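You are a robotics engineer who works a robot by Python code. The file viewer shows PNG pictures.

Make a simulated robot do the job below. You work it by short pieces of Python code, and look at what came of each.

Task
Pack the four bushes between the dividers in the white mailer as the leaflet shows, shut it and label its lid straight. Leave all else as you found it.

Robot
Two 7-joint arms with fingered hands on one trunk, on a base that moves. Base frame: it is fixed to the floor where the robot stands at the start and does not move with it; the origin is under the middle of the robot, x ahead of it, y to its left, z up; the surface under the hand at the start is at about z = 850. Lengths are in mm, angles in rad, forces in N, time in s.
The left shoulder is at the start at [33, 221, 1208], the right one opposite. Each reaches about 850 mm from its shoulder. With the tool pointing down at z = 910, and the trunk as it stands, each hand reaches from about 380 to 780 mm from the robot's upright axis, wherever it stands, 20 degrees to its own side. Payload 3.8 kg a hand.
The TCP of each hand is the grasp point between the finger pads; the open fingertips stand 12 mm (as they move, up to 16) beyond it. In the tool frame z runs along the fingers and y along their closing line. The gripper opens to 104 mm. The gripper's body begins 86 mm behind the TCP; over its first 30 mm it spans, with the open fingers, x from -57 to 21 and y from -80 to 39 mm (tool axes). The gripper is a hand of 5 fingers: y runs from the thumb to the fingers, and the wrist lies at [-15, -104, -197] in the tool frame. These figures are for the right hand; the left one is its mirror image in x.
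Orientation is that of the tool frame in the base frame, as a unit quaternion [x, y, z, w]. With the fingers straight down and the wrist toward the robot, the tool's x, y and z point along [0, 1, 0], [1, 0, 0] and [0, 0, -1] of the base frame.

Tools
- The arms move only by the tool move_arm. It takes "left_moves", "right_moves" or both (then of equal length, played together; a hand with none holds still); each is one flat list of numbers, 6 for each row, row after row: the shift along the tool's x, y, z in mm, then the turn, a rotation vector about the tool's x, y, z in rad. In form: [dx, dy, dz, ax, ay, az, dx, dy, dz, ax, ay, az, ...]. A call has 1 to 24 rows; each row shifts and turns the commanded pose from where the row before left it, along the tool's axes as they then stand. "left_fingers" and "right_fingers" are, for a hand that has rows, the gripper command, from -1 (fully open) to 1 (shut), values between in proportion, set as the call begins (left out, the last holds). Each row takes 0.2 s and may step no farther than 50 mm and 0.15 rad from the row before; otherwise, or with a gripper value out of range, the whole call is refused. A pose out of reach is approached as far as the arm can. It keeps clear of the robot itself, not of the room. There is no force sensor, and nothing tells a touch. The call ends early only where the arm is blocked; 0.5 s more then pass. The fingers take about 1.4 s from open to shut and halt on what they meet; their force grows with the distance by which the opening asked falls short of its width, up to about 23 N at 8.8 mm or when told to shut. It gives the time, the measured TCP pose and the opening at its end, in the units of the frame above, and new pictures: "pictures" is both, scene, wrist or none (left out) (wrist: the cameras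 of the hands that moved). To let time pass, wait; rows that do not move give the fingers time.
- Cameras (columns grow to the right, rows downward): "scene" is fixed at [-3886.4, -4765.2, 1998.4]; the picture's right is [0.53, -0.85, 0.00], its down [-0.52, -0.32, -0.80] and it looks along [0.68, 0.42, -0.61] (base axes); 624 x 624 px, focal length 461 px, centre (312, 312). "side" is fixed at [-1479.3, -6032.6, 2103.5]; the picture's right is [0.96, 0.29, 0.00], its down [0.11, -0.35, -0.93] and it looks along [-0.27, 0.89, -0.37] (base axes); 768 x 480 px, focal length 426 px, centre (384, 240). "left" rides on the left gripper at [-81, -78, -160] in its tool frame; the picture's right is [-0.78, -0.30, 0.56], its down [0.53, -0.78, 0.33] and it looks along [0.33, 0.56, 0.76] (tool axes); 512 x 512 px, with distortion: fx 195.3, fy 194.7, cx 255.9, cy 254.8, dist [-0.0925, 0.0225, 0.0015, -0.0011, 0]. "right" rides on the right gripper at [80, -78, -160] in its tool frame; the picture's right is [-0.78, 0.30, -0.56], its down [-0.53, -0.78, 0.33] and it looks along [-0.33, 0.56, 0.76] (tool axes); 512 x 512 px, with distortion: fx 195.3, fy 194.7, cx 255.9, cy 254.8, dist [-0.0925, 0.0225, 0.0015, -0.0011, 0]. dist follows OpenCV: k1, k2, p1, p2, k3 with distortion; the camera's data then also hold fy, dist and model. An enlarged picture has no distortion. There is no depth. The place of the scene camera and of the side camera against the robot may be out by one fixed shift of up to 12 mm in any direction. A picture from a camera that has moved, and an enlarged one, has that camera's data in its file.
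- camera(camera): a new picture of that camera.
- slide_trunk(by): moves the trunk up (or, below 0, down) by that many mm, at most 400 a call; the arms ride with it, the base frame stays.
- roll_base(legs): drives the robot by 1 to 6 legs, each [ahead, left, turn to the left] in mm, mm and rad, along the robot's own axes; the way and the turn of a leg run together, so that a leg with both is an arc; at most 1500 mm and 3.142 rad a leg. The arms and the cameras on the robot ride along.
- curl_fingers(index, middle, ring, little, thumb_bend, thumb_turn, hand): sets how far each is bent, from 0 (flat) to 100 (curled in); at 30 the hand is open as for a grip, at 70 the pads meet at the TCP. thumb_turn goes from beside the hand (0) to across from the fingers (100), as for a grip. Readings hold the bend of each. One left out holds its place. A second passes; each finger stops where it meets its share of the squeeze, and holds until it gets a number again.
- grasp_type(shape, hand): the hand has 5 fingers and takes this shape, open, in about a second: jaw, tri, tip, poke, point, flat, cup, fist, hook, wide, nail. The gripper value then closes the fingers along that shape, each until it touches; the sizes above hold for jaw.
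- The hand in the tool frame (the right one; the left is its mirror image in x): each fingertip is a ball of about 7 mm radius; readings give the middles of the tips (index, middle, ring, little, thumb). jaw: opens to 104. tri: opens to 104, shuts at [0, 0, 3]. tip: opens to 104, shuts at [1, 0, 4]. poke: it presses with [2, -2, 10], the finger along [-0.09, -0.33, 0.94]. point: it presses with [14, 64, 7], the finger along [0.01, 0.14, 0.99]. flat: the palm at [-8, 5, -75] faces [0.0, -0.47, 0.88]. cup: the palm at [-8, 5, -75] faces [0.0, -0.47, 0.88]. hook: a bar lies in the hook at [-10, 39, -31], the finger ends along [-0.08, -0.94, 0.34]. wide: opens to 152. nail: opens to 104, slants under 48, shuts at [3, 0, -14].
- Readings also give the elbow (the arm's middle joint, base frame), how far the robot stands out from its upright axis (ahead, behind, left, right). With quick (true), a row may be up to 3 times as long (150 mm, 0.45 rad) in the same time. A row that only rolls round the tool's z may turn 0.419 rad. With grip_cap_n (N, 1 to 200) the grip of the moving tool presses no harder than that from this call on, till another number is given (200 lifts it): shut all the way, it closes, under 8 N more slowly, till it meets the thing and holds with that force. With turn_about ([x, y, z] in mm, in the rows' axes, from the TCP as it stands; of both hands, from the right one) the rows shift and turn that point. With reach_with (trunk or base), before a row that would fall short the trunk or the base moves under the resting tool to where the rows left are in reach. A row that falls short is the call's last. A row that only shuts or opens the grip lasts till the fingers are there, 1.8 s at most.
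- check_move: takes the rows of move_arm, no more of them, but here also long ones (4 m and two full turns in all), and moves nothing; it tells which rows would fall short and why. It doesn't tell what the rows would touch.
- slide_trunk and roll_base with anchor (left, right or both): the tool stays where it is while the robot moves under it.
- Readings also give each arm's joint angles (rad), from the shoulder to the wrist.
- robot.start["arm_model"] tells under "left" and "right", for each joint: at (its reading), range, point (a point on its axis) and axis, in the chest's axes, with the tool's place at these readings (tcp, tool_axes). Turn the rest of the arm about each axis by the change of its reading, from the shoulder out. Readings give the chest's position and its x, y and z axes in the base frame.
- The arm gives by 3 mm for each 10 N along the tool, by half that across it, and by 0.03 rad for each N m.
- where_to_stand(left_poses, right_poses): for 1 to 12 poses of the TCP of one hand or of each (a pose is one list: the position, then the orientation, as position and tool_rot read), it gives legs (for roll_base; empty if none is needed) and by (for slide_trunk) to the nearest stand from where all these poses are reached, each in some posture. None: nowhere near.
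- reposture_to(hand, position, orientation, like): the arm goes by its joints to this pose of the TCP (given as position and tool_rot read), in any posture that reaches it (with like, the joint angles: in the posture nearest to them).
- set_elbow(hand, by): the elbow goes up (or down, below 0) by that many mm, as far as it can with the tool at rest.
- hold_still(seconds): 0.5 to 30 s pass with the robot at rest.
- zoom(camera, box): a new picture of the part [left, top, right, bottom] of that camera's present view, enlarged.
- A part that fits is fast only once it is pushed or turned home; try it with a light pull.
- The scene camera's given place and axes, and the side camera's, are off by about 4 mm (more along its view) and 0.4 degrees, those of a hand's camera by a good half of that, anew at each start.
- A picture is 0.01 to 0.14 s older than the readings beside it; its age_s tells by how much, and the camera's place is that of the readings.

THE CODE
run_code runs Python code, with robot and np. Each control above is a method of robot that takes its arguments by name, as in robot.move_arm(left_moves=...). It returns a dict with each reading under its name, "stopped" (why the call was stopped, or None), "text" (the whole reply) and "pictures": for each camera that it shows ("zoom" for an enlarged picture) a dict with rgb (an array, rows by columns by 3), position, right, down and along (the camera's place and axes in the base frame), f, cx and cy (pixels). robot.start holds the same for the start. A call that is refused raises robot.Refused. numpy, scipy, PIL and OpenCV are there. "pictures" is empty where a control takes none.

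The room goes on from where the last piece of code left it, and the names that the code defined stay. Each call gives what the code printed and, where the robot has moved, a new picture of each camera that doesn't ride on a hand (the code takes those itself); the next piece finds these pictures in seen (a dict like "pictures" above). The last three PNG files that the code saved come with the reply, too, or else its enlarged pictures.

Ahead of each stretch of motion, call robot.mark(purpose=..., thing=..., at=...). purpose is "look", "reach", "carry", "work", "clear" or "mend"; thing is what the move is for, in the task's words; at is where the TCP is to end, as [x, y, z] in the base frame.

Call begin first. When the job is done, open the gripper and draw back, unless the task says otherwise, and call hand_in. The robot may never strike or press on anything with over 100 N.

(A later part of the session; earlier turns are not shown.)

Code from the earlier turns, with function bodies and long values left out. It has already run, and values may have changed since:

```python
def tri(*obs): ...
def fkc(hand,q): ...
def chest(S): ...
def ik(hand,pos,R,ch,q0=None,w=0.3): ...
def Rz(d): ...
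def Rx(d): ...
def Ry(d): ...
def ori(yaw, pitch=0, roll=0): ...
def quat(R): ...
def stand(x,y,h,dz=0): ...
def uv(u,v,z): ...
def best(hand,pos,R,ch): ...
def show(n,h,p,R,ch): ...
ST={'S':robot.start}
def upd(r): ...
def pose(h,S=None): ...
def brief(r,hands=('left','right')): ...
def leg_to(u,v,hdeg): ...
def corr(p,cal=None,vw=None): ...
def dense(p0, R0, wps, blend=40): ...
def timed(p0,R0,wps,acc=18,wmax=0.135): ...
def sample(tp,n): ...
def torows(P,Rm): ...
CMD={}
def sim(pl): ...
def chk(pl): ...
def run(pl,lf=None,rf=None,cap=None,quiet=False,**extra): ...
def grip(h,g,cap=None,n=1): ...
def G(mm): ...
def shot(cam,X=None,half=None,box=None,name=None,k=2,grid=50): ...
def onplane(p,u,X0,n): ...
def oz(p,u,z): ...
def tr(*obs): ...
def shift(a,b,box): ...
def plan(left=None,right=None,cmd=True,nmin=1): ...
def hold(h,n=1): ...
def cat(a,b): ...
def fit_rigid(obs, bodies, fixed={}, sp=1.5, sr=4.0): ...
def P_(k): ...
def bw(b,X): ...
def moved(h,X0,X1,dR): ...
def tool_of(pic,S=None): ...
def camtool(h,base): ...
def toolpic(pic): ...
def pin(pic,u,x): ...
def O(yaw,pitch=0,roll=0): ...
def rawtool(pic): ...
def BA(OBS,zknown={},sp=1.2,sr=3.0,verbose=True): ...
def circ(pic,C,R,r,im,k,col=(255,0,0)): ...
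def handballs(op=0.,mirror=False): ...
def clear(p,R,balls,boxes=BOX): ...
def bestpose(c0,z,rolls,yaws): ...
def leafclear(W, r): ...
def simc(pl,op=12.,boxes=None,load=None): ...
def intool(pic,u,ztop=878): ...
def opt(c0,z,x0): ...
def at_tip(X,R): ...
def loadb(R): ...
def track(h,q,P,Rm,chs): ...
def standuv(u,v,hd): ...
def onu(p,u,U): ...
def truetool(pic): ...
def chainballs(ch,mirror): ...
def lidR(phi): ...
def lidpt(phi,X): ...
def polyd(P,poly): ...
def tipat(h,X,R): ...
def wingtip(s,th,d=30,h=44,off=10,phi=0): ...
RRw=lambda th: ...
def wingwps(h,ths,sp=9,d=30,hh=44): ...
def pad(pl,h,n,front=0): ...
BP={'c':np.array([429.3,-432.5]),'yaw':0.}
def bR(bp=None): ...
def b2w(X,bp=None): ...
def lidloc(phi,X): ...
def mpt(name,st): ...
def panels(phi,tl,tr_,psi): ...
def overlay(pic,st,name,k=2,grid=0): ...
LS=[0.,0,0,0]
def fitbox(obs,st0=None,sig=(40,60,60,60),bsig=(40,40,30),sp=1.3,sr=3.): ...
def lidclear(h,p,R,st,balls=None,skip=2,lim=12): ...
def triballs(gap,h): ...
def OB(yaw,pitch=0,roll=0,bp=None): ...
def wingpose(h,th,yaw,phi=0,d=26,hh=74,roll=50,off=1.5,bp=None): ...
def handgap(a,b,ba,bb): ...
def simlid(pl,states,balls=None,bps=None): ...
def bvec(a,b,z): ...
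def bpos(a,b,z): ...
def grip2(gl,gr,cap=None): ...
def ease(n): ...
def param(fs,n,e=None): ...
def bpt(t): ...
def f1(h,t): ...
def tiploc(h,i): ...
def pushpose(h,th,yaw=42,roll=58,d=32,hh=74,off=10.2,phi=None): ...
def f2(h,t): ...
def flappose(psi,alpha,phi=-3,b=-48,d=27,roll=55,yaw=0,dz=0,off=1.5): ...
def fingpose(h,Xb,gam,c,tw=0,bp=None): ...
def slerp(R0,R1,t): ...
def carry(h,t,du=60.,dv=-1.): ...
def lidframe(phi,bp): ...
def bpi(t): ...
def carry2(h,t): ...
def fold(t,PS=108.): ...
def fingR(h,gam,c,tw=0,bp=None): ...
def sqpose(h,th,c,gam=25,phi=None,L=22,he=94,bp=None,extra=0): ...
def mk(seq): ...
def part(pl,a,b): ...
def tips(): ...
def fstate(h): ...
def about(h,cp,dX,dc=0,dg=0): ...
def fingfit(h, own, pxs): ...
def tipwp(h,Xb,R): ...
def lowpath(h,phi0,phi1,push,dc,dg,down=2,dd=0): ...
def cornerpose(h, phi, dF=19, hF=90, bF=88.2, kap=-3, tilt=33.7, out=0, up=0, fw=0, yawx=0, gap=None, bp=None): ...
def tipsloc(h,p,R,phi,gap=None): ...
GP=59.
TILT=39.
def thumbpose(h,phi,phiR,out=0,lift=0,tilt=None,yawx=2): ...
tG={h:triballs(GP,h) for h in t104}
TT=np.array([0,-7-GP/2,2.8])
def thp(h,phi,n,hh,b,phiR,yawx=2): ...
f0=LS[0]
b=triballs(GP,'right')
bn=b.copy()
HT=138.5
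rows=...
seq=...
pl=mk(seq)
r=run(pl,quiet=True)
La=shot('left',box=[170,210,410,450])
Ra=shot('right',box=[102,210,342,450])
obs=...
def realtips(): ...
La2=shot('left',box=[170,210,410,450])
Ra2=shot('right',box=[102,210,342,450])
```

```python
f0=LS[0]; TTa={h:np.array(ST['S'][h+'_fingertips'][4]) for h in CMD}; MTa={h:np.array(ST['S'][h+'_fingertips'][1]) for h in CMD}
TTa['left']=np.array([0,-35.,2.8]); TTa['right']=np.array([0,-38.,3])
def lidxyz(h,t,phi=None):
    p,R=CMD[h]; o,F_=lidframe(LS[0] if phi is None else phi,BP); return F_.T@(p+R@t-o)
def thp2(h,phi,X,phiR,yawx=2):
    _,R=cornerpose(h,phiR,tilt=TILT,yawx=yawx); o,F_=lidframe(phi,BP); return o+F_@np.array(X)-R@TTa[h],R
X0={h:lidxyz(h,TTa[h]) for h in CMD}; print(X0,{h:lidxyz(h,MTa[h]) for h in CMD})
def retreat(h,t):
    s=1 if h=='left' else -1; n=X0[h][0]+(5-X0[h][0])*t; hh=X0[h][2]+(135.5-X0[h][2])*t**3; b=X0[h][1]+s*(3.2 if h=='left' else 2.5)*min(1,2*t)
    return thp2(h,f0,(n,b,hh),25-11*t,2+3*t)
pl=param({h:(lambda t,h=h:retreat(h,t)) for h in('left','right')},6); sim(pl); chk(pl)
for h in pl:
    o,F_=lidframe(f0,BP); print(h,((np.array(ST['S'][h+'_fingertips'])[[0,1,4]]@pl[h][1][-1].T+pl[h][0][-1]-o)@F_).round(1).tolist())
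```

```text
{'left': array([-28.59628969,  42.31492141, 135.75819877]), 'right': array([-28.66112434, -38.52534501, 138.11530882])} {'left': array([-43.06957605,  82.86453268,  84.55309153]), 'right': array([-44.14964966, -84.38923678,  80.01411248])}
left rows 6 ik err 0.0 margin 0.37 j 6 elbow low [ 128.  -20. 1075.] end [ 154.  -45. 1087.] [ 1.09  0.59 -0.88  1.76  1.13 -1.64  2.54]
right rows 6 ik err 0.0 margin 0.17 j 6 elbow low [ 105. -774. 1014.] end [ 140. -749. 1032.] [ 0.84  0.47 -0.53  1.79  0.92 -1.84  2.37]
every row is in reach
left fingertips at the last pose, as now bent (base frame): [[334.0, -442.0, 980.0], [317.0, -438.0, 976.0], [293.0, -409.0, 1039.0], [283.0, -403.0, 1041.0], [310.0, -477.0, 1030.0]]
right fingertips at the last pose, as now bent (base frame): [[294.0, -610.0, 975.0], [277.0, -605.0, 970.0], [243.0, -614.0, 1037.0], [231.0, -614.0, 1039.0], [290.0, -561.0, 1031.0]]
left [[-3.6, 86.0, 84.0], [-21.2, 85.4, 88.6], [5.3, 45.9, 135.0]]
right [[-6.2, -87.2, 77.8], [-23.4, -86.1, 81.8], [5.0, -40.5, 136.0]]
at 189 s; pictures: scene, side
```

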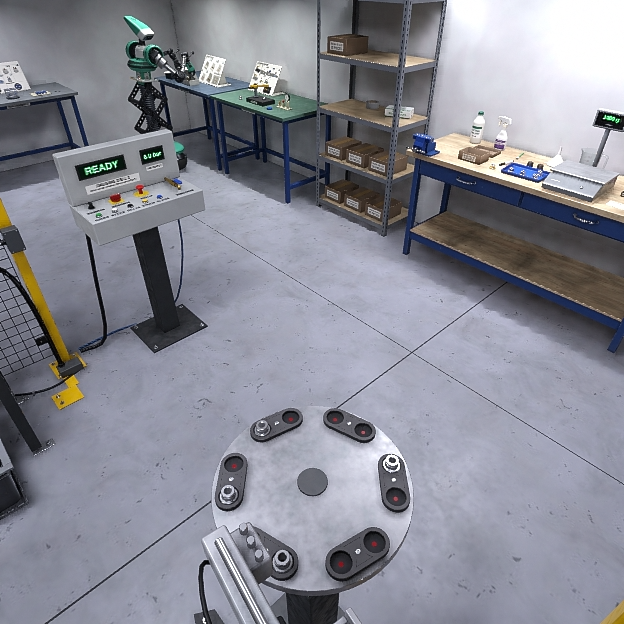

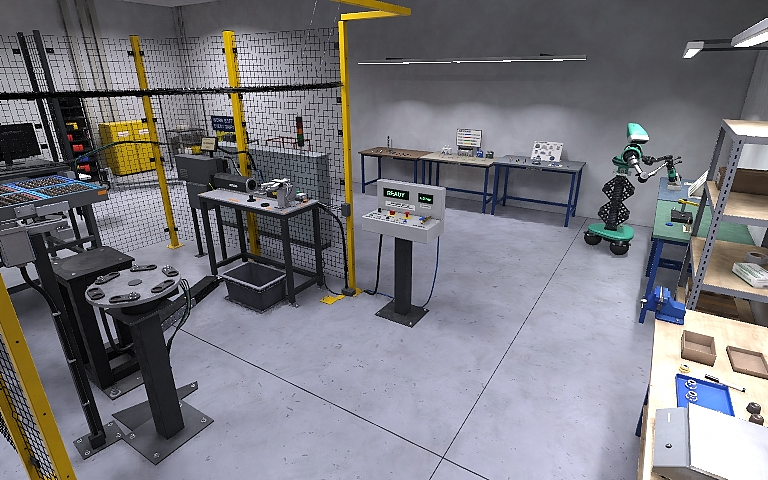

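```python
MTa={'left':np.array([9,31.3,3.7]),'right':np.array([-9,37.1,4.3])}
def corner2(h,phi,kap,yawx,bM=86.,nT=9.,hT=130.,tilt=TILT):
    s=1 if h=='left' else -1; t=np.radians(tilt); y=np.array([0,s*np.sin(t),-np.cos(t)]); z=np.array([0,-s*np.cos(t),-np.sin(t)]); M=Rz(s*yawx)@Ry(-kap)@np.c_[np.cross(y,z),y,z]
    dM=M@(MTa[h]-TTa[h]); X=np.array([nT,s*bM-dM[1],hT]); o,F_=lidframe(phi,BP); R=F_@M; return o+F_@X-R@TTa[h],R
def tl3(h,p,R,phi):
    o,F_=lidframe(phi,BP); return ((np.array(ST['S'][h+'_fingertips'])[[0,1,4]]@R.T+p-o)@F_).round(0).tolist()
tgt={h:corner2(h,f0,-8,20) for h in CMD}
def shiftseq(h):
    p0,R0=CMD[h]; p1,R1=tgt[h]; m0=p0+R0@MTa[h]; m1=p1+R1@MTa[h]; o,F_=lidframe(f0,BP); d=F_.T@(m1-m0); out=[]
    for tn,tr_,th_ in[(.15,.02,-.1),(.42,.2,-.1),(.68,.5,.0),(.88,.8,.35),(.98,.97,.8),(1,1,1)]:
        R=slerp(R0,R1,tr_); out.append((m0+F_@(d*[tn,tr_,th_])-R@MTa[h],R))
    return out
sR,sL=shiftseq('right'),shiftseq('left')
seq={'right':sR+[sR[-1]]*5,'left':[CMD['left']]*5+sL}; pl=mk(seq); sim(pl); chk(pl)
for h,S_ in(('right',sR),('left',sL)):
    b=triballs(59 if h=='right' else 50,h); bn=b.copy(); bn[[*range(0,4),*range(15,19),*range(30,34)],3]=-50
    print(h,tl3(h,*CMD[h],f0))
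    for p,R in S_: print('  ',tl3(h,p,R,f0),lidclear(h,p,R,(f0,93,93,80),bn))
    print('  ',lidclear(h,p,R,(f0,93,93,58),bn))
    for phi in(45,56,62): print('  ',phi,lidclear(h,*corner2(h,phi,-8,20),(phi,92,92,58),b))
print(np.linalg.norm(np.array(torows(*pl['left']))[:,3:],axis=1).max(),handgap(tgt['left'],tgt['right'],tG['left'],tG['right']))
```

```text
right rows 11 ik err 0.0 margin 0.31 j 6 elbow low [ 103. -760. 1003.] end [ 103. -760. 1003.] [ 0.66  0.5  -0.47  1.96  0.77 -1.68  2.58]
left rows 11 ik err 0.0 margin 0.18 j 7 elbow low [ 126.  -25. 1065.] end [ 126.  -25. 1065.] [ 0.95  0.67 -0.85  1.94  0.95 -1.48  2.82]
every row is in reach
left fingertips at the last pose, as now bent (base frame): [[339.0, -438.0, 975.0], [322.0, -439.0, 969.0], [285.0, -409.0, 1024.0], [273.0, -405.0, 1025.0], [317.0, -472.0, 1027.0]]
right fingertips at the last pose, as now bent (base frame): [[296.0, -615.0, 969.0], [282.0, -606.0, 962.0], [236.0, -610.0, 1022.0], [224.0, -607.0, 1023.0], [294.0, -570.0, 1028.0]]
right [[-26.0, -85.0, 79.0], [-44.0, -84.0, 80.0], [-29.0, -38.0, 139.0]]
   [[-23.0, -85.0, 80.0], [-41.0, -84.0, 81.0], [-25.0, -38.0, 139.0]] {}
   [[-18.0, -86.0, 80.0], [-35.0, -85.0, 81.0], [-16.0, -40.0, 139.0]] {}
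   [[-12.0, -88.0, 79.0], [-30.0, -85.0, 80.0], [-6.0, -42.0, 138.0]] {'flap': (9.8, 'ring4')}
   [[-8.0, -90.0, 76.0], [-25.0, -86.0, 77.0], [3.0, -45.0, 136.0]] {'wR': (11.6, 'ring8'), 'flap': (6.9, 'ring4')}
   [[-6.0, -92.0, 72.0], [-23.0, -86.0, 74.0], [8.0, -48.0, 132.0]] {'wR': (9.4, 'ring7'), 'flap': (6.2, 'ring4')}
   [[-6.0, -92.0, 71.0], [-23.0, -86.0, 73.0], [9.0, -48.0, 131.0]] {'wR': (8.4, 'ring7'), 'flap': (6.3, 'ring4')}
   {'wR': (8.4, 'ring7')}
   45 {'lid': (-0.1, 'thb0'), 'wR': (-1.5, 'mid0'), 'flap': (-0.2, 'thb0')}
   56 {'lid': (-0.1, 'thb0'), 'wR': (-1.5, 'mid0'), 'flap': (-0.2, 'thb0'), 'right': (10.6, '')}
   62 {'lid': (-0.1, 'thb0'), 'wR': (-1.5, 'mid0'), 'flap': (-0.2, 'thb0'), 'front': (6.1, ''), 'right': (3.9, '')}
left [[-25.0, 82.0, 83.0], [-43.0, 83.0, 85.0], [-28.0, 43.0, 135.0]]
   [[-22.0, 83.0, 84.0], [-40.0, 83.0, 85.0], [-24.0, 43.0, 136.0]] {'wL': (10.8, 'idx4')}
   [[-15.0, 84.0, 84.0], [-33.0, 83.0, 85.0], [-16.0, 44.0, 136.0]] {'wL': (11.2, 'mid4')}
   [[-10.0, 87.0, 83.0], [-27.0, 84.0, 85.0], [-5.0, 47.0, 135.0]] {'wL': (11.6, 'mid4'), 'flap': (11.2, 'ring4')}
   [[-5.0, 90.0, 81.0], [-23.0, 85.0, 83.0], [4.0, 51.0, 133.0]] {'wL': (11.9, 'mid4'), 'flap': (9.2, 'ring4')}
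   [[-3.0, 91.0, 79.0], [-21.0, 86.0, 81.0], [8.0, 53.0, 131.0]] {'flap': (8.6, 'ring4')}
   [[-3.0, 91.0, 78.0], [-20.0, 86.0, 80.0], [9.0, 53.0, 130.0]] {'wL': (11.5, 'ring7'), 'flap': (8.6, 'ring4')}
   {'wL': (11.5, 'ring7')}
   45 {'lid': (-1.2, 'thb0'), 'wL': (-1.3, 'mid0'), 'flap': (-0.9, 'thb0')}
   56 {'lid': (-1.2, 'thb0'), 'wL': (-1.3, 'mid0'), 'flap': (-0.9, 'thb0')}
   62 {'lid': (-1.2, 'thb0'), 'wL': (-1.3, 'mid0'), 'flap': (-0.9, 'thb0'), 'front': (9.7, ''), 'left': (8.1, '')}
0.09689544426924808 86.6
at 189 s; pictures: scene, side
```

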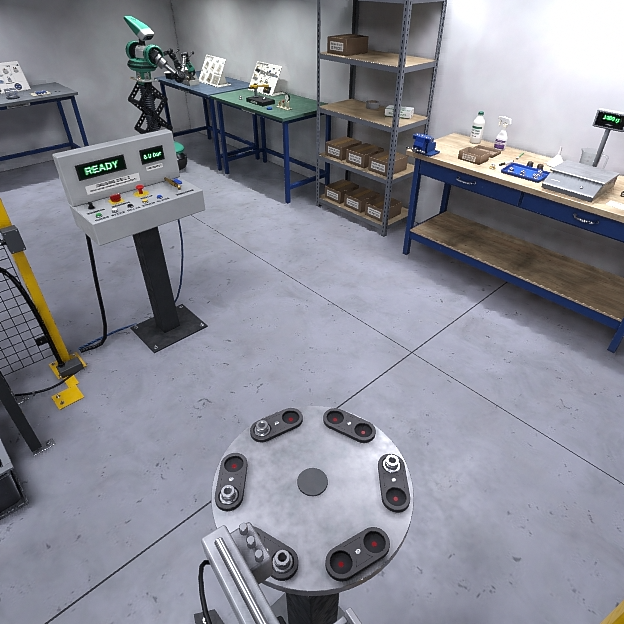

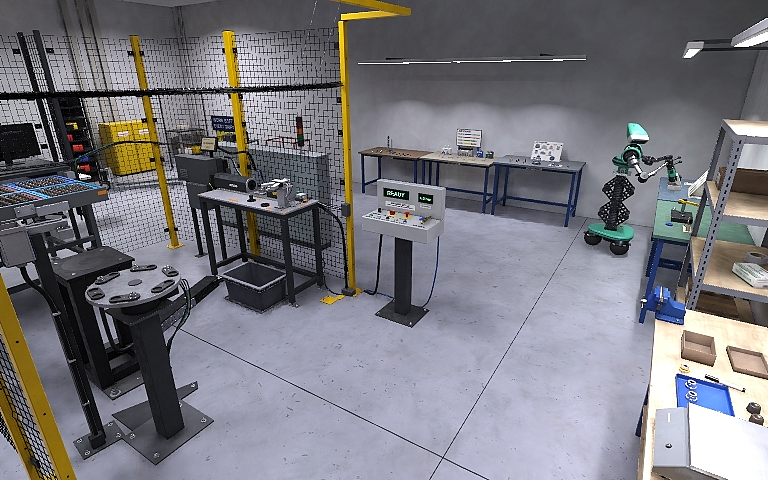

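```python
pl=mk({'right':sR})
robot.mark(purpose='mend',thing='lid of the white mailer',at=pl['right'][0][-1].round(0).tolist())
r=run(pl,quiet=True)
for h in('left','right'): print(r[h+'_fingertips'],r[h+'_finger_gap'])
La=shot('left',box=[170,210,410,450]); Ra=shot('right',box=[102,210,342,450]); overlay(La,LS,'z1.png',grid=50); overlay(Ra,LS,'z2.png',grid=50)
Sd=shot('side',X=uv(430,-430,960),half=16,name='z3.png',k=1,grid=0)
```

```text
right rows 6 err uvz [-0.  -0.8  0.6] rot err deg [-0.13 -0.2  -0.04]
[[-9.2, 30.4, 4.2], [8.9, 31.3, 3.7], [25.7, -7.1, -56.7], [35.4, -7.4, -61.7], [-0.4, -34.5, 2.8]] 49.8
[[8.9, 36.2, 4.1], [-9.4, 36.5, 4.5], [-25.4, -7.0, -55.5], [-37.1, -7.4, -60.2], [-0.2, -38.7, 3.1]] 58.7
at 191 s; pictures: scene, side, z1.png, z2.png, z3.png
```

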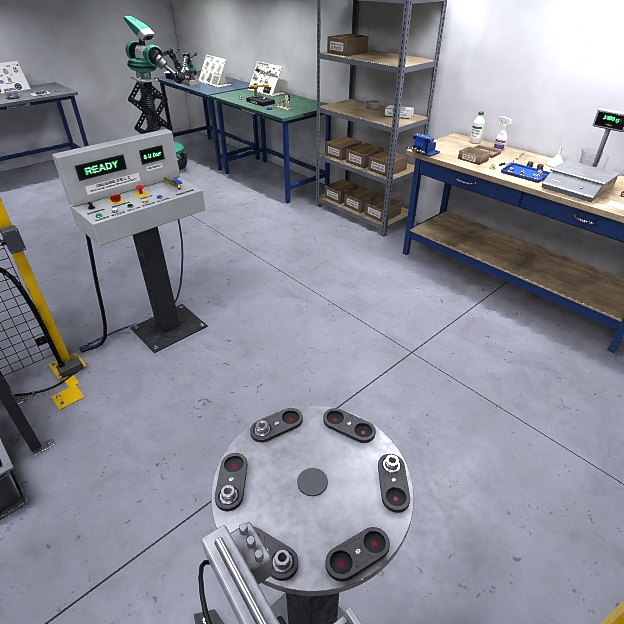

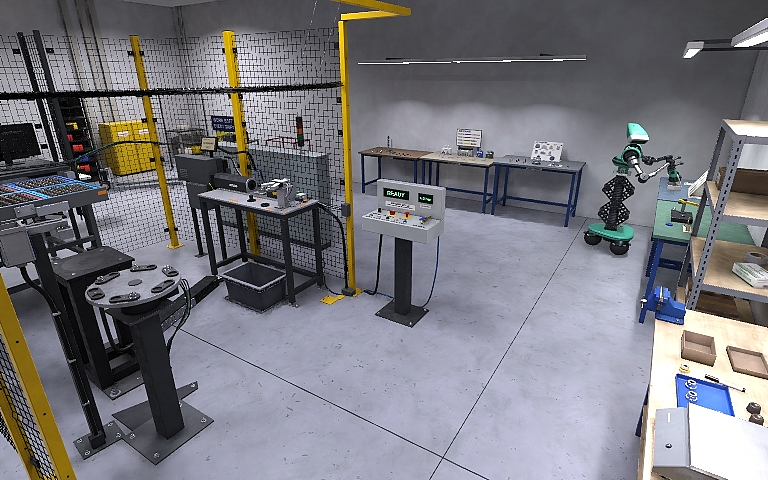

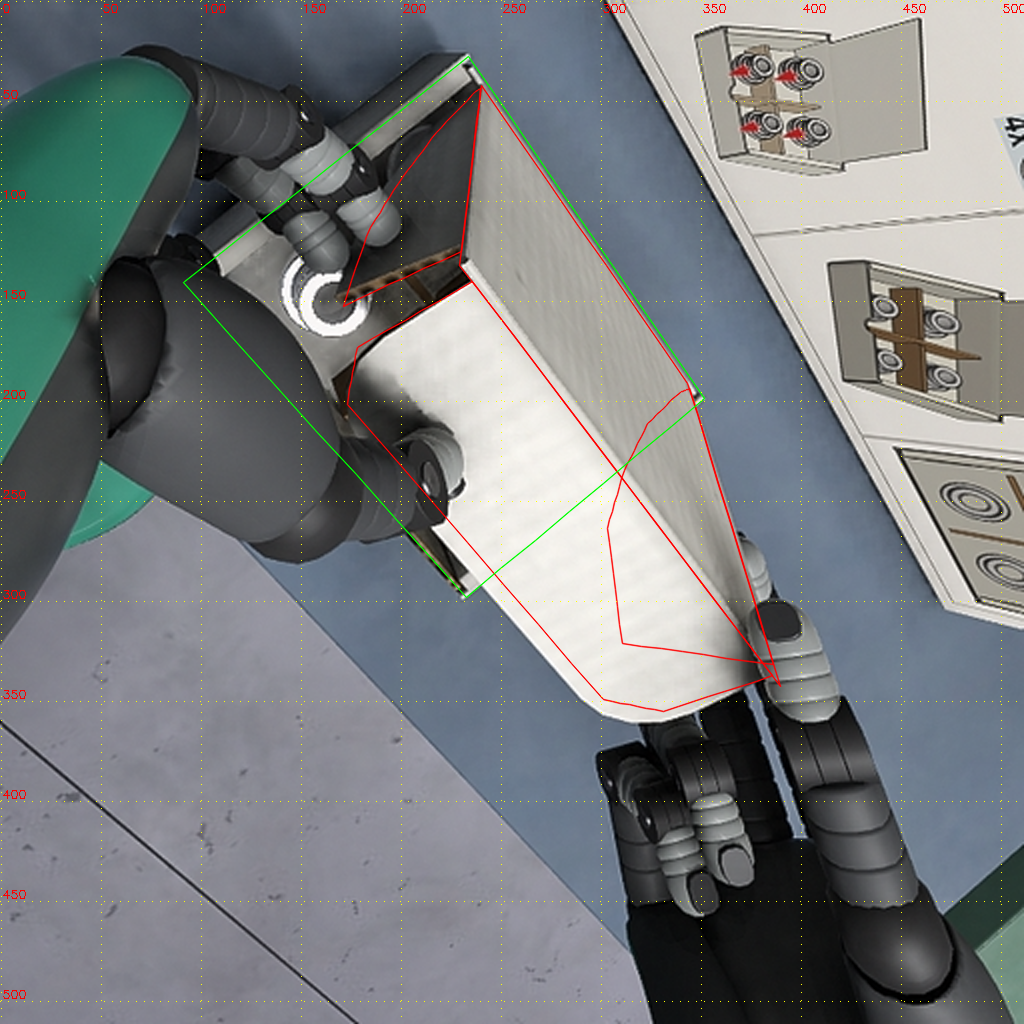

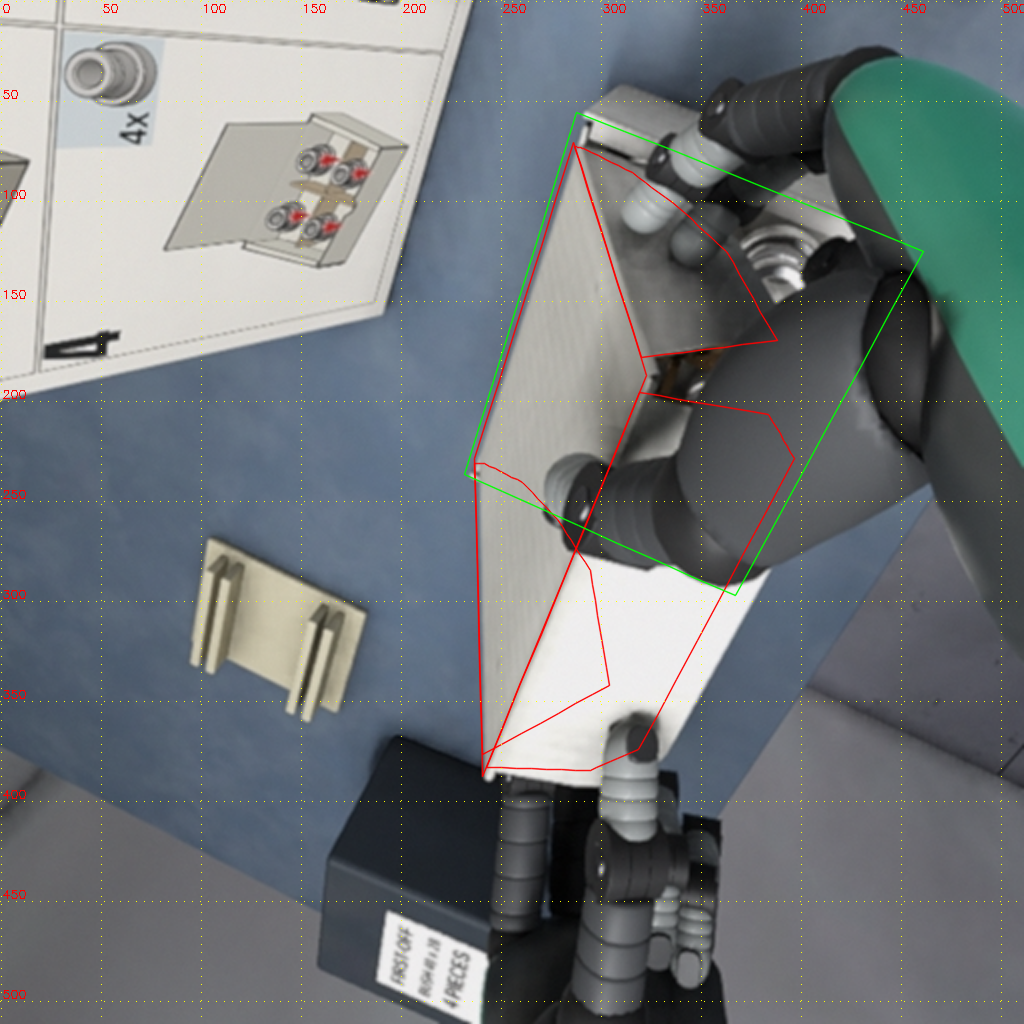

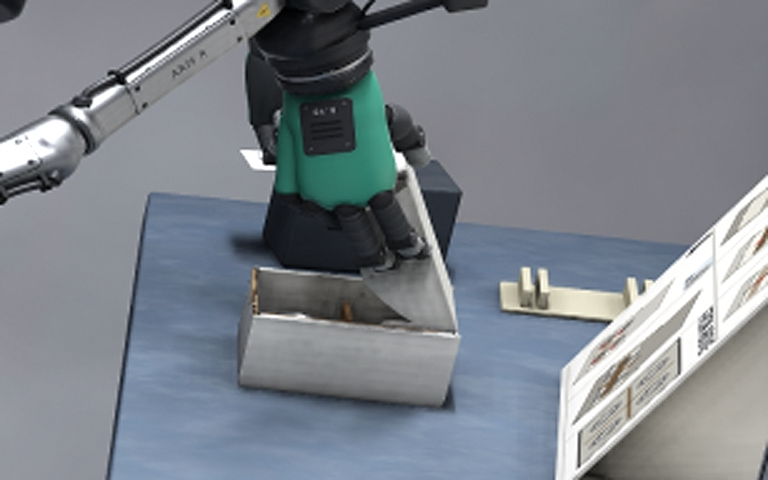

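```python
seq={'left':list(sL),'right':[CMD['right']]*6}
for ph in(28,30.5,33.5,36,37):
    for h in seq: seq[h].append(corner2(h,ph,-8,20,bM=86-0.5*(ph-f0)/10))
pl=mk(seq); sim(pl)
robot.mark(purpose='work',thing='lid of the white mailer',at=pl['right'][0][-1].round(0).tolist())
r=run(pl,quiet=True); LS[:]=[37,93,93,60]
for h in('left','right'): print(r[h+'_fingertips'],r[h+'_finger_gap'],np.round(r[h+'_joint angles'],2))
La=shot('left',box=[150,210,390,450]); Ra=shot('right',box=[122,210,362,450]); overlay(La,LS,'z1.png',grid=50); overlay(Ra,LS,'z2.png',grid=50)
Sd=shot('side',X=uv(430,-430,960),half=16,name='z3.png',k=1,grid=0)
```

```text
left rows 11 ik err 0.0 margin 0.11 j 7 elbow low [  97.   -5. 1054.] end [  97.   -5. 1054.] [ 0.83  0.76 -0.88  2.1   0.74 -1.33  2.89]
right rows 11 ik err 0.0 margin 0.34 j 6 elbow low [  64. -782.  990.] end [  64. -782.  990.] [ 0.5   0.59 -0.48  2.12  0.63 -1.48  2.6 ]
left rows 11 err uvz [-3.1 -0.4  0.3] rot err deg [-0.28  0.09  0.06]
right rows 11 err uvz [ 1.2 -1.5  2.3] rot err deg [-0.03 -0.11 -0.16]
[[-7.0, 28.4, 3.7], [9.0, 32.5, 3.7], [25.7, -7.1, -56.7], [35.4, -7.4, -61.7], [1.3, -37.3, 3.3]] 51.6 [ 0.79  0.74 -0.84  2.11  0.73 -1.36  2.87]
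[[8.9, 36.2, 4.1], [-7.6, 36.8, 4.3], [-25.4, -7.0, -55.5], [-37.1, -7.4, -60.2], [-0.2, -38.7, 3.1]] 58.6 [ 0.51  0.59 -0.47  2.13  0.64 -1.49  2.6 ]
at 194 s; pictures: scene, side, z1.png, z2.png, z3.png
```

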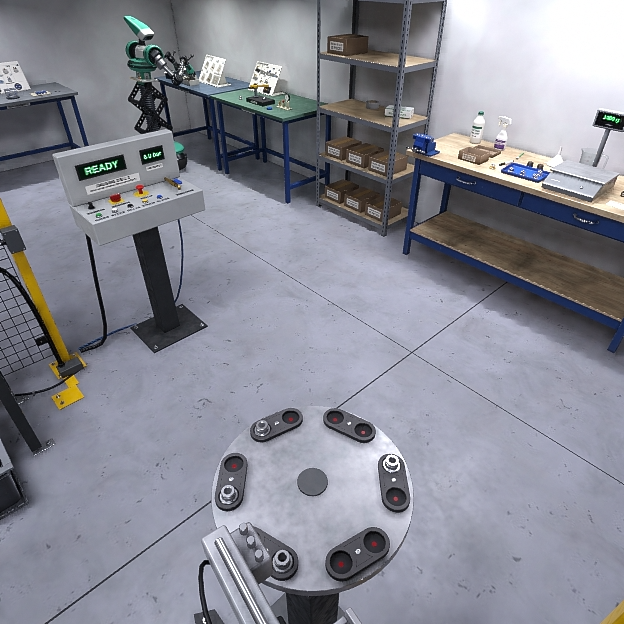

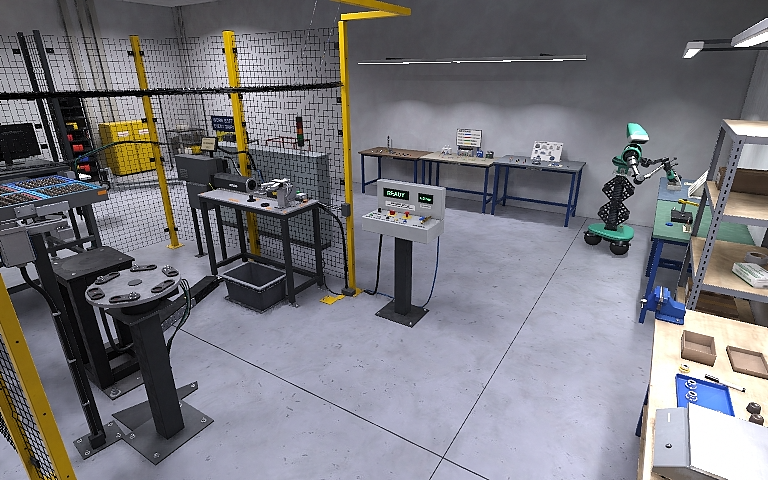

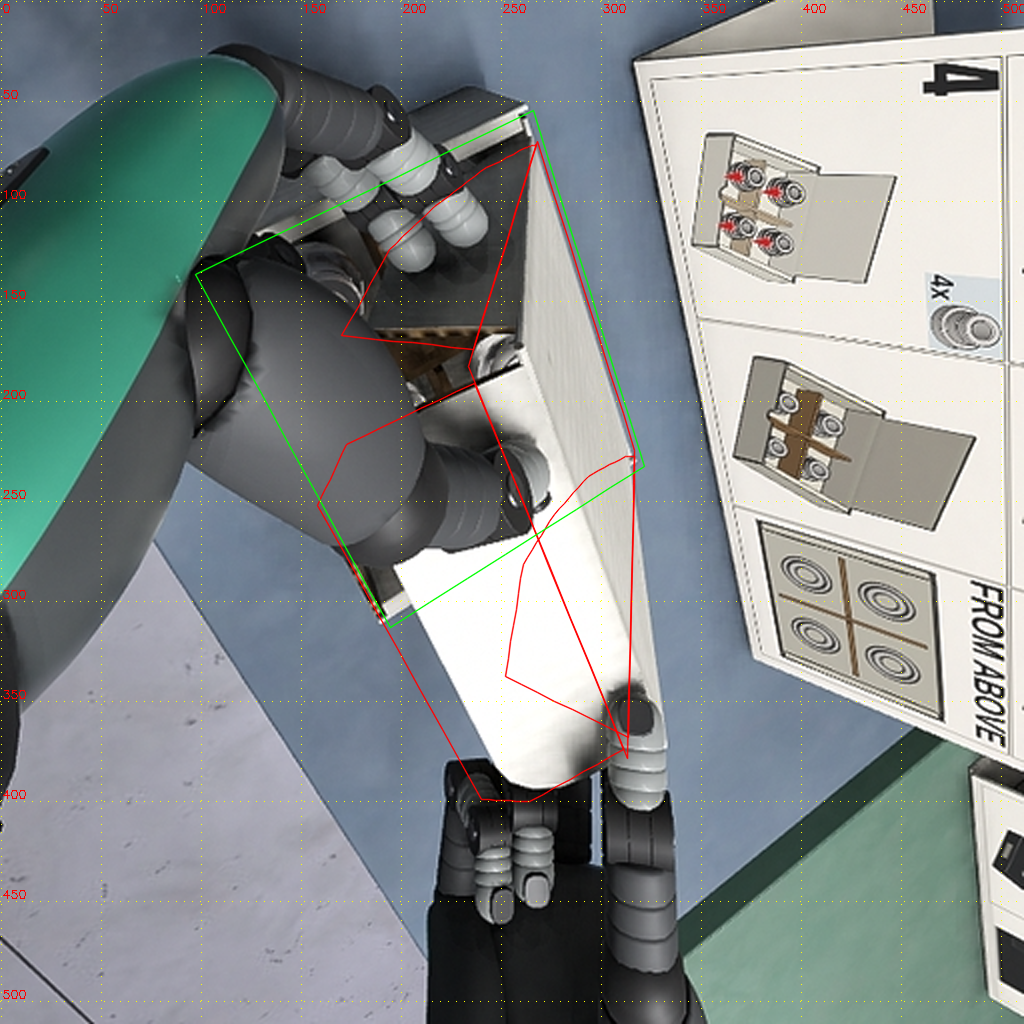

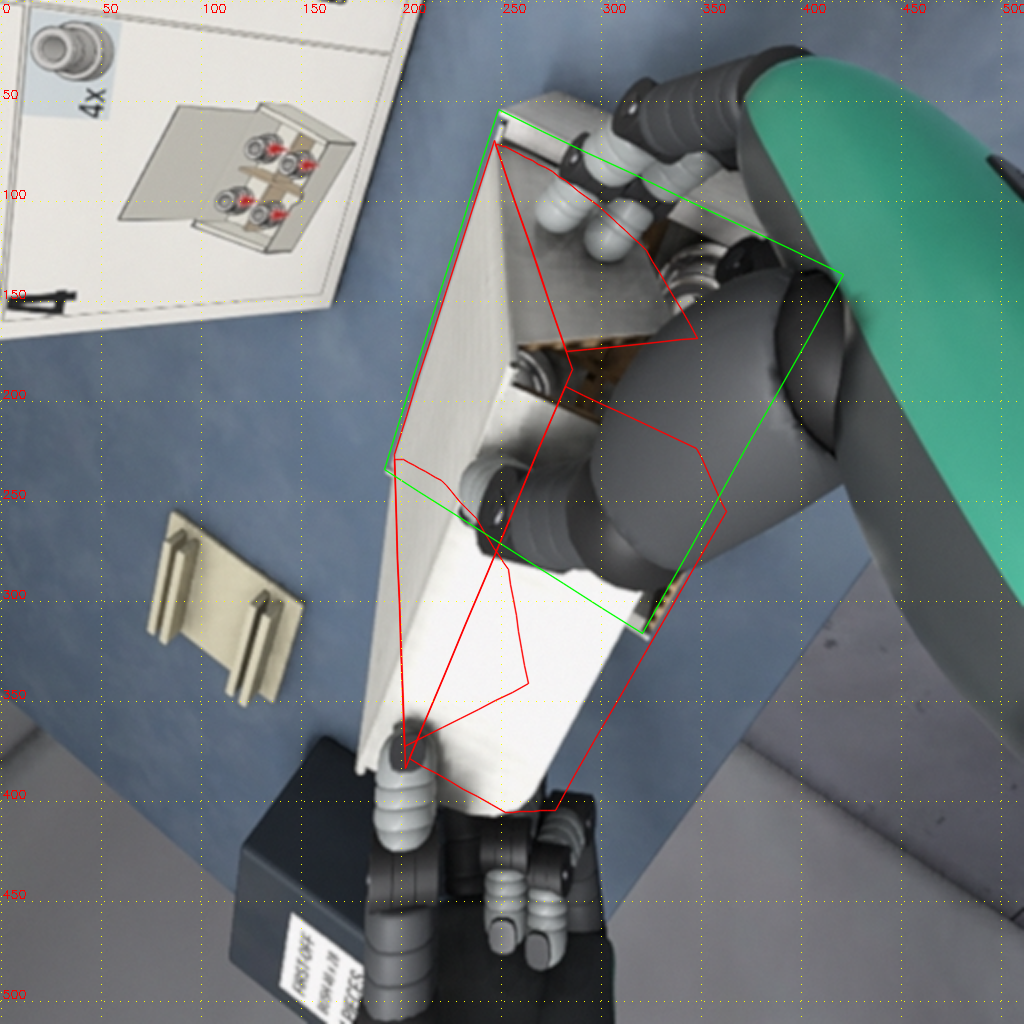

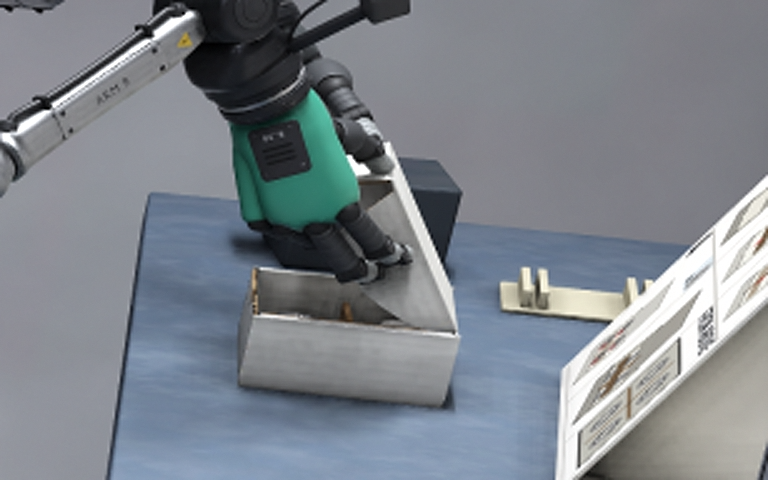

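```python
LS[:]=[31,95,95,80]
obs=[(La,(263,53),'oBL'),(La,(190,311),'oFR'),(La,(319,228),'oBR'),(La,(262,177),('lid',78,124,1.5)),(La,(247,385),('flap',-61,44,3)),(La,(258,166),('wL',0,118,3)),
     (Ra,(249,55),'oBR'),(Ra,(324,319),'oFL'),(Ra,(194,236),'oBL'),(Ra,(256,186),('lid',-78,124,1.5)),(Ra,(179,386),('lid',78,124,3)),(Ra,(264,403),('flap',61,44,3))]
fitbox(obs,sig=(10,20,20,20)); realtips()
Lz=shot('left',box=[235,220,295,280],name='z1.png',k=2,grid=0); Rr=shot('right',box=[225,220,285,280],name='z2.png',k=2,grid=0)
Sd=shot('side',X=uv(455,-500,925),half=8,name='z3.png',k=1,grid=0)
```

```text
res [0.  1.3 1.8 1.4 3.9 1.3 0.9 0.3 0.5 1.1 0.9 2.4]
box [ 416.7 -425.2    0.6] phi,wL,wR,flap [31.  76.5 95.  77.4] [[0.0, 0.4, -0.6, -4.7, 1.4, -1.5], [-0.0, -0.2, 0.7, -0.5, -0.8, 1.4]]
left [[-14.0, 88.0, 79.0], [-30.0, 85.0, 77.0], [-6.0, 49.0, 133.0]] thumb d,off 7.6 7.2
right [[-10.0, -93.0, 70.0], [-25.0, -88.0, 71.0], [-1.0, -49.0, 131.0]] thumb d,off 2.4 6.8
at 194 s; pictures: z1.png, z2.png, z3.png
```

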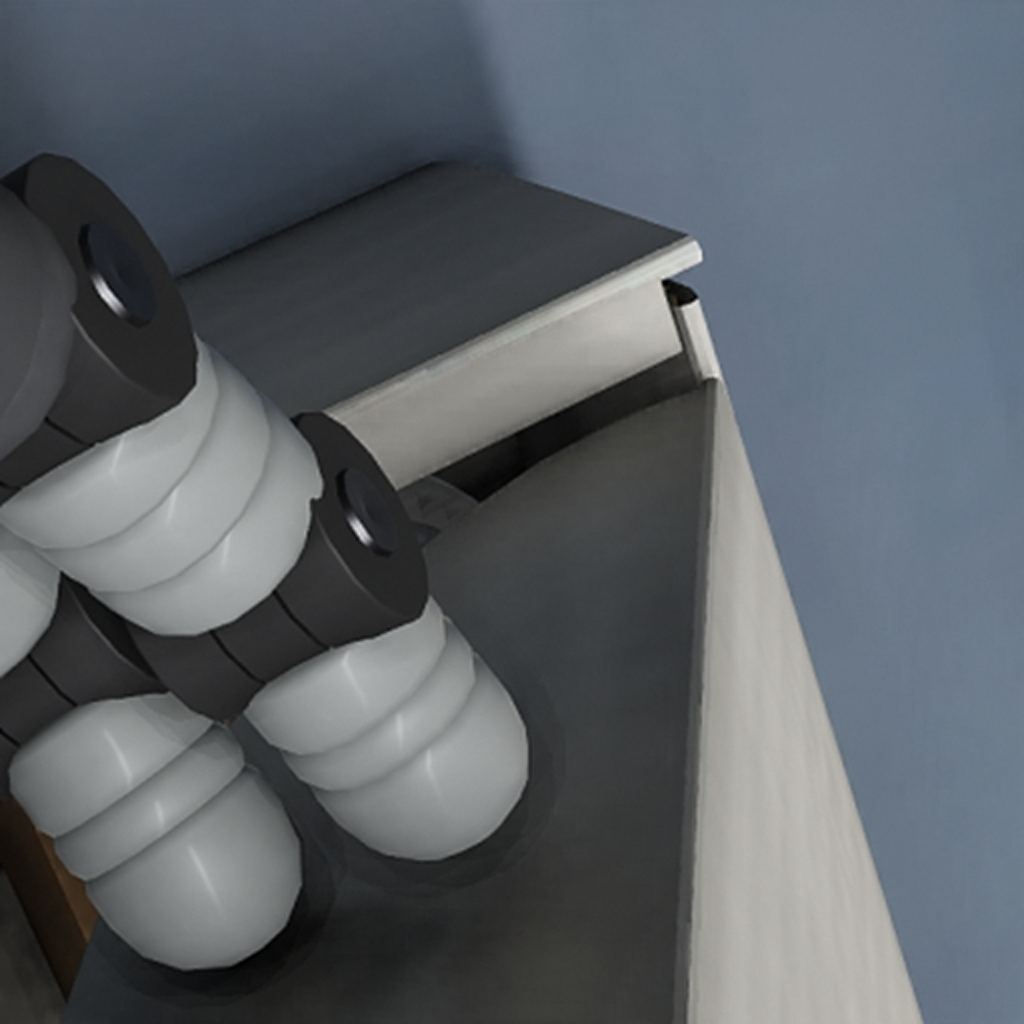

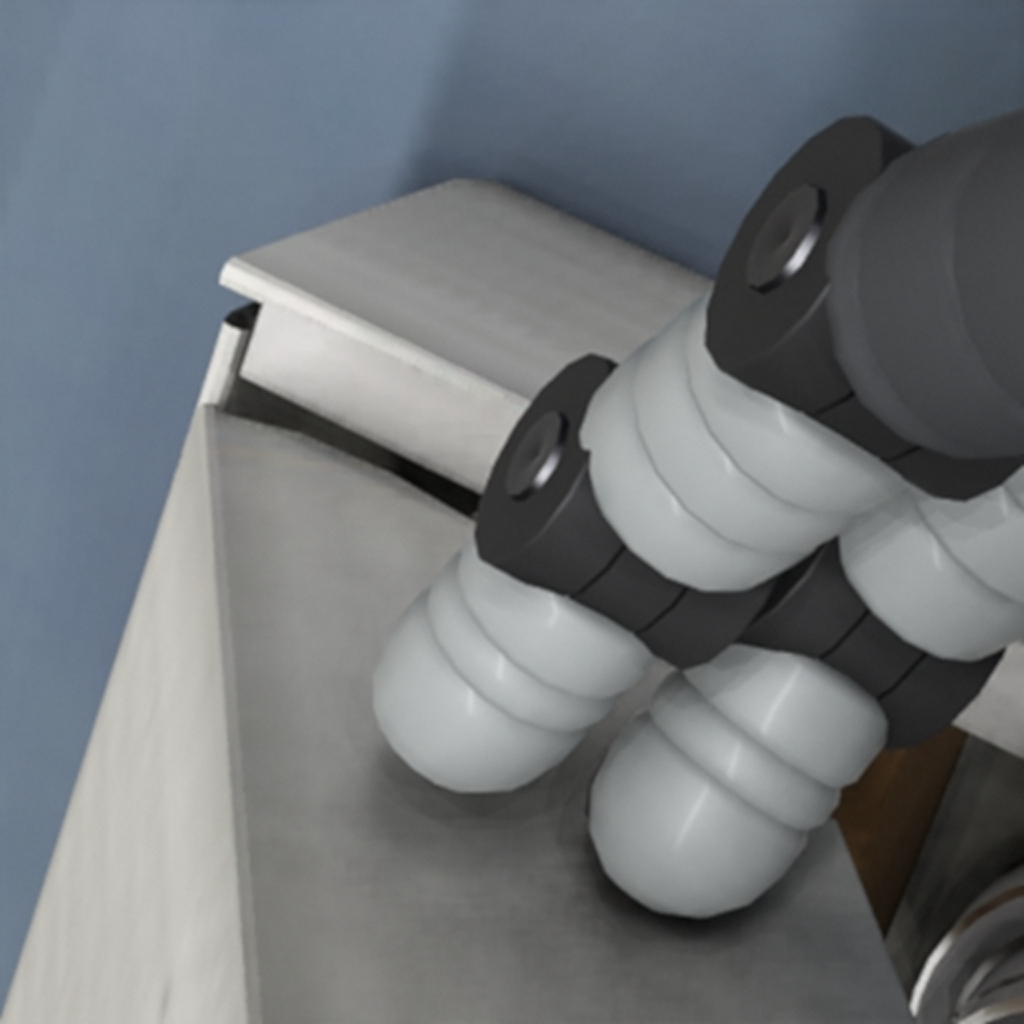

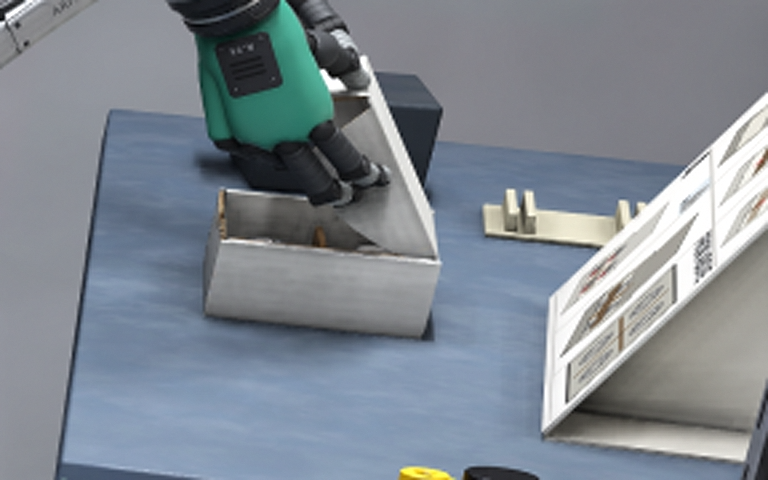

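```python
LS[1]=96; LS[2]=93; f0=LS[0]
TTa={'left':np.array([0.5,-36.,3.]),'right':np.array([0,-38.,3.])}; MTa={'left':np.array([9,32,3.7]),'right':np.array([-8.5,37,4.3])}
CF={'left':dict(kap=-10,yawx=24,tilt=43,hT=119,nT=12.5),'right':dict(kap=-8,yawx=24,tilt=47,hT=119,nT=12.5)}
GA_={'left':53,'right':59}
for h in CF:
    b=triballs(GA_[h],h); bn=b.copy(); bn[[*range(0,4),*range(15,21),*range(30,34)],3]=-50
    for phi in(31,45,55,60):
        p,R=corner2(h,phi,**CF[h]); print(h,phi,tl3(h,p,R,phi),lidclear(h,p,R,(phi,92,92,62),b),lidclear(h,p,R,(phi,92,92,62),bn))
    R=corner2(h,f0,**CF[h])[1]; o,F_=lidframe(f0,BP); print('shaft',(F_.T@R@np.array([0,-.5,-.87])).round(2))
def hookseq(h):
    p0,R0=CMD[h]; p1,R1=corner2(h,f0,**CF[h]); o,F_=lidframe(f0,BP); t0=F_.T@(p0+R0@TTa[h]-o); t1=F_.T@(p1+R1@TTa[h]-o); m0=F_.T@(p0+R0@MTa[h]-o); m1=F_.T@(p1+R1@MTa[h]-o); out=[]
    for n,hh,k in[(t0[0]+5,t0[2]+2,.15),(7,t0[2]+2,.4),(14,128,.65),(15,122,.9),(t1[0],t1[2],1)]:
        R=slerp(R0,R1,k); dM=F_.T@R@(MTa[h]-TTa[h]); bM=m0[1]+(m1[1]-m0[1])*k; out.append((o+F_@np.array([n,bM-dM[1],hh])-R@TTa[h],R))
    return out
sR,sL=hookseq('right'),hookseq('left')
for h,S_ in(('right',sR),('left',sL)):
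    print(h,tl3(h,*CMD[h],f0))
    for p,R in S_: print('  ',tl3(h,p,R,f0))
seq={'right':sR+[sR[-1]]*4,'left':[CMD['left']]*4+sL}
for ph in(33,37,42,47,52,55):
    for h in seq: seq[h].append(corner2(h,ph,**CF[h]))
pl=mk(seq); sim(pl); chk(pl); print([np.linalg.norm(np.array(torows(*pl[h]))[:,3:],axis=1).max() for h in pl],min(handgap((a,b),(c,d),tG['left'],tG['right']) for a,b,c,d in zip(*pl['left'],*pl['right'])))
```

```text
left 31 [[-6.0, 90.0, 71.0], [-22.0, 86.0, 71.0], [12.0, 50.0, 120.0]] {'lid': (1.0, 'thb1'), 'wL': (-0.8, 'mid0'), 'flap': (2.3, 'thb2')} {'lid': (11.9, 'thb6'), 'wL': (4.8, 'ring6'), 'flap': (10.2, 'thb6')}
left 45 [[-6.0, 90.0, 71.0], [-22.0, 86.0, 71.0], [12.0, 50.0, 120.0]] {'lid': (1.0, 'thb1'), 'wL': (-0.8, 'mid0'), 'flap': (2.3, 'thb2')} {'lid': (11.9, 'thb6'), 'wL': (4.8, 'ring6'), 'flap': (10.2, 'thb6')}
left 55 [[-6.0, 90.0, 71.0], [-22.0, 86.0, 71.0], [12.0, 50.0, 120.0]] {'lid': (1.0, 'thb1'), 'wL': (-0.8, 'mid0'), 'flap': (2.3, 'thb2'), 'left': (10.5, '')} {'lid': (11.9, 'thb6'), 'wL': (4.8, 'ring6'), 'flap': (10.2, 'thb6'), 'left': (10.5, '')}
left 60 [[-6.0, 90.0, 71.0], [-22.0, 86.0, 71.0], [12.0, 50.0, 120.0]] {'lid': (1.0, 'thb1'), 'wL': (-0.8, 'mid0'), 'flap': (2.3, 'thb2'), 'front': (6.2, ''), 'left': (5.1, '')} {'lid': (11.9, 'thb6'), 'wL': (4.8, 'ring6'), 'flap': (10.2, 'thb6'), 'front': (6.2, ''), 'left': (5.6, '')}
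shaft [0.03 0.34 0.94]
right 31 [[-8.0, -93.0, 67.0], [-23.0, -86.0, 69.0], [13.0, -42.0, 119.0]] {'lid': (1.0, 'thb1'), 'wR': (-1.7, 'mid0'), 'flap': (2.4, 'thb2')} {'wR': (1.3, 'ring7'), 'flap': (5.6, 'ring1')}
right 45 [[-8.0, -93.0, 67.0], [-23.0, -86.0, 69.0], [13.0, -42.0, 119.0]] {'lid': (1.0, 'thb1'), 'wR': (-1.7, 'mid0'), 'flap': (2.4, 'thb2')} {'wR': (1.3, 'ring7'), 'flap': (5.6, 'ring1')}
right 55 [[-8.0, -93.0, 67.0], [-23.0, -86.0, 69.0], [13.0, -42.0, 119.0]] {'lid': (1.0, 'thb1'), 'wR': (-1.7, 'mid0'), 'flap': (2.4, 'thb2'), 'right': (9.1, '')} {'wR': (1.3, 'ring7'), 'flap': (5.6, 'ring1'), 'right': (9.2, '')}
right 60 [[-8.0, -93.0, 67.0], [-23.0, -86.0, 69.0], [13.0, -42.0, 119.0]] {'lid': (1.0, 'thb1'), 'wR': (-1.7, 'mid0'), 'flap': (2.4, 'thb2'), 'front': (3.1, ''), 'right': (2.6, '')} {'wR': (1.3, 'ring7'), 'flap': (5.6, 'ring1'), 'front': (3.1, ''), 'right': (2.6, '')}
shaft [ 0.03 -0.26  0.97]
right [[-12.0, -92.0, 69.0], [-27.0, -86.0, 69.0], [-3.0, -48.0, 130.0]]
   [[-9.0, -92.0, 72.0], [-24.0, -86.0, 72.0], [2.0, -47.0, 132.0]]
   [[-7.0, -92.0, 74.0], [-22.0, -86.0, 75.0], [7.0, -46.0, 132.0]]
   [[-2.0, -92.0, 73.0], [-18.0, -86.0, 74.0], [14.0, -44.0, 128.0]]
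   [[-4.0, -93.0, 69.0], [-19.0, -86.0, 71.0], [15.0, -43.0, 122.0]]
   [[-8.0, -93.0, 67.0], [-23.0, -86.0, 69.0], [13.0, -42.0, 119.0]]
left [[-11.0, 89.0, 78.0], [-27.0, 85.0, 75.0], [-3.0, 50.0, 131.0]]
   [[-7.0, 89.0, 80.0], [-24.0, 86.0, 78.0], [2.0, 50.0, 133.0]]
   [[-5.0, 89.0, 81.0], [-21.0, 86.0, 79.0], [7.0, 50.0, 133.0]]
   [[-1.0, 90.0, 78.0], [-17.0, 86.0, 77.0], [14.0, 50.0, 129.0]]
   [[-2.0, 90.0, 73.0], [-18.0, 86.0, 73.0], [15.0, 50.0, 123.0]]
   [[-6.0, 90.0, 71.0], [-22.0, 86.0, 71.0], [12.0, 50.0, 120.0]]
right rows 15 ik err 0.0 margin 0.18 j 7 elbow low [  16. -796.  977.] end [  16. -796.  977.] [ 0.31  0.65 -0.62  2.25  0.15 -1.26  2.82]
left rows 15 ik err 0.0 margin 0.01 j 7 elbow low [  42.   -9. 1006.] end [  42.   -9. 1006.] [ 0.52  0.74 -0.84  2.21  0.22 -1.18  2.99]
every row is in reach
left fingertips at the last pose, as now bent (base frame): [[315.0, -431.0, 943.0], [304.0, -434.0, 929.0], [245.0, -403.0, 962.0], [234.0, -402.0, 957.0], [275.0, -463.0, 986.0]]
right fingertips at the last pose, as now bent (base frame): [[273.0, -610.0, 940.0], [265.0, -601.0, 928.0], [199.0, -589.0, 963.0], [188.0, -585.0, 958.0], [255.0, -554.0, 986.0]]
[np.float64(0.0872664625997165), np.float64(0.08726646259971646)] 80.3
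at 194 s; pictures: scene, side
```

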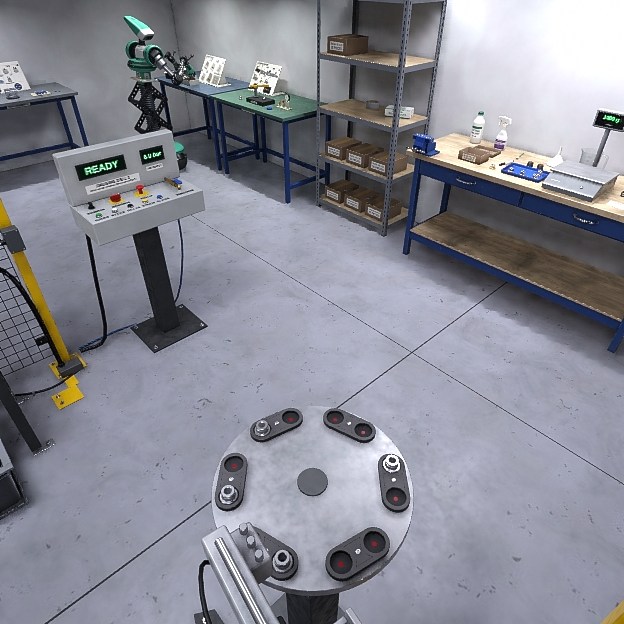

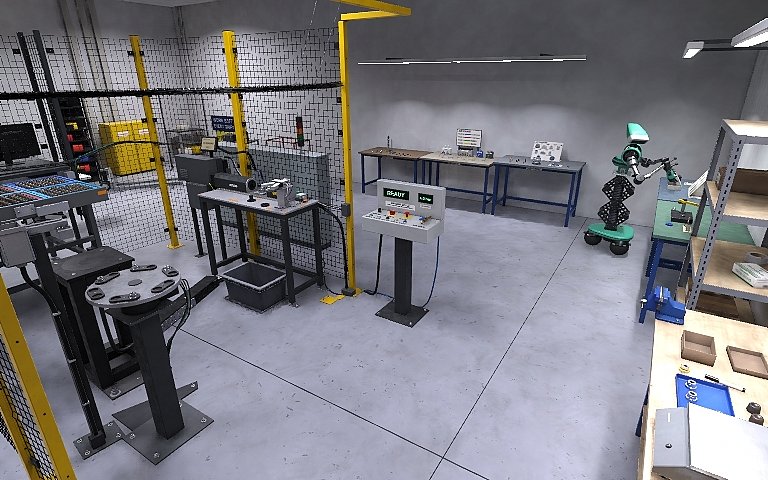

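```python
import inspect
print(BP, LS)
print({k:len(v) for k,v in pl.items()} if isinstance(pl,dict) else type(pl))
print(CF)
print(realtips())
L=robot.camera(camera='left')['pictures']['left']; R_=robot.camera(camera='right')['pictures']['right']
overlay(L,LS,'z1.png',grid=50); overlay(R_,LS,'z2.png',grid=50)
shot('side',X=uv(430,-430,960),half=16,name='z3.png',k=1,grid=0)
```

```text
{'c': array([ 416.68524662, -425.16800414]), 'yaw': 0.6099306482601652} [31.017390567087464, 96, 93, 77.41285116276005]
{'right': 2, 'left': 2}
{'left': {'kap': -10, 'yawx': 24, 'tilt': 43, 'hT': 119, 'nT': 12.5}, 'right': {'kap': -8, 'yawx': 24, 'tilt': 47, 'hT': 119, 'nT': 12.5}}
left [[-14.0, 88.0, 79.0], [-30.0, 85.0, 77.0], [-6.0, 49.0, 133.0]] thumb d,off 7.6 7.2
right [[-10.0, -93.0, 70.0], [-25.0, -88.0, 71.0], [-1.0, -49.0, 131.0]] thumb d,off 2.4 6.8
None
at 194 s; pictures: z1.png, z2.png, z3.png
```

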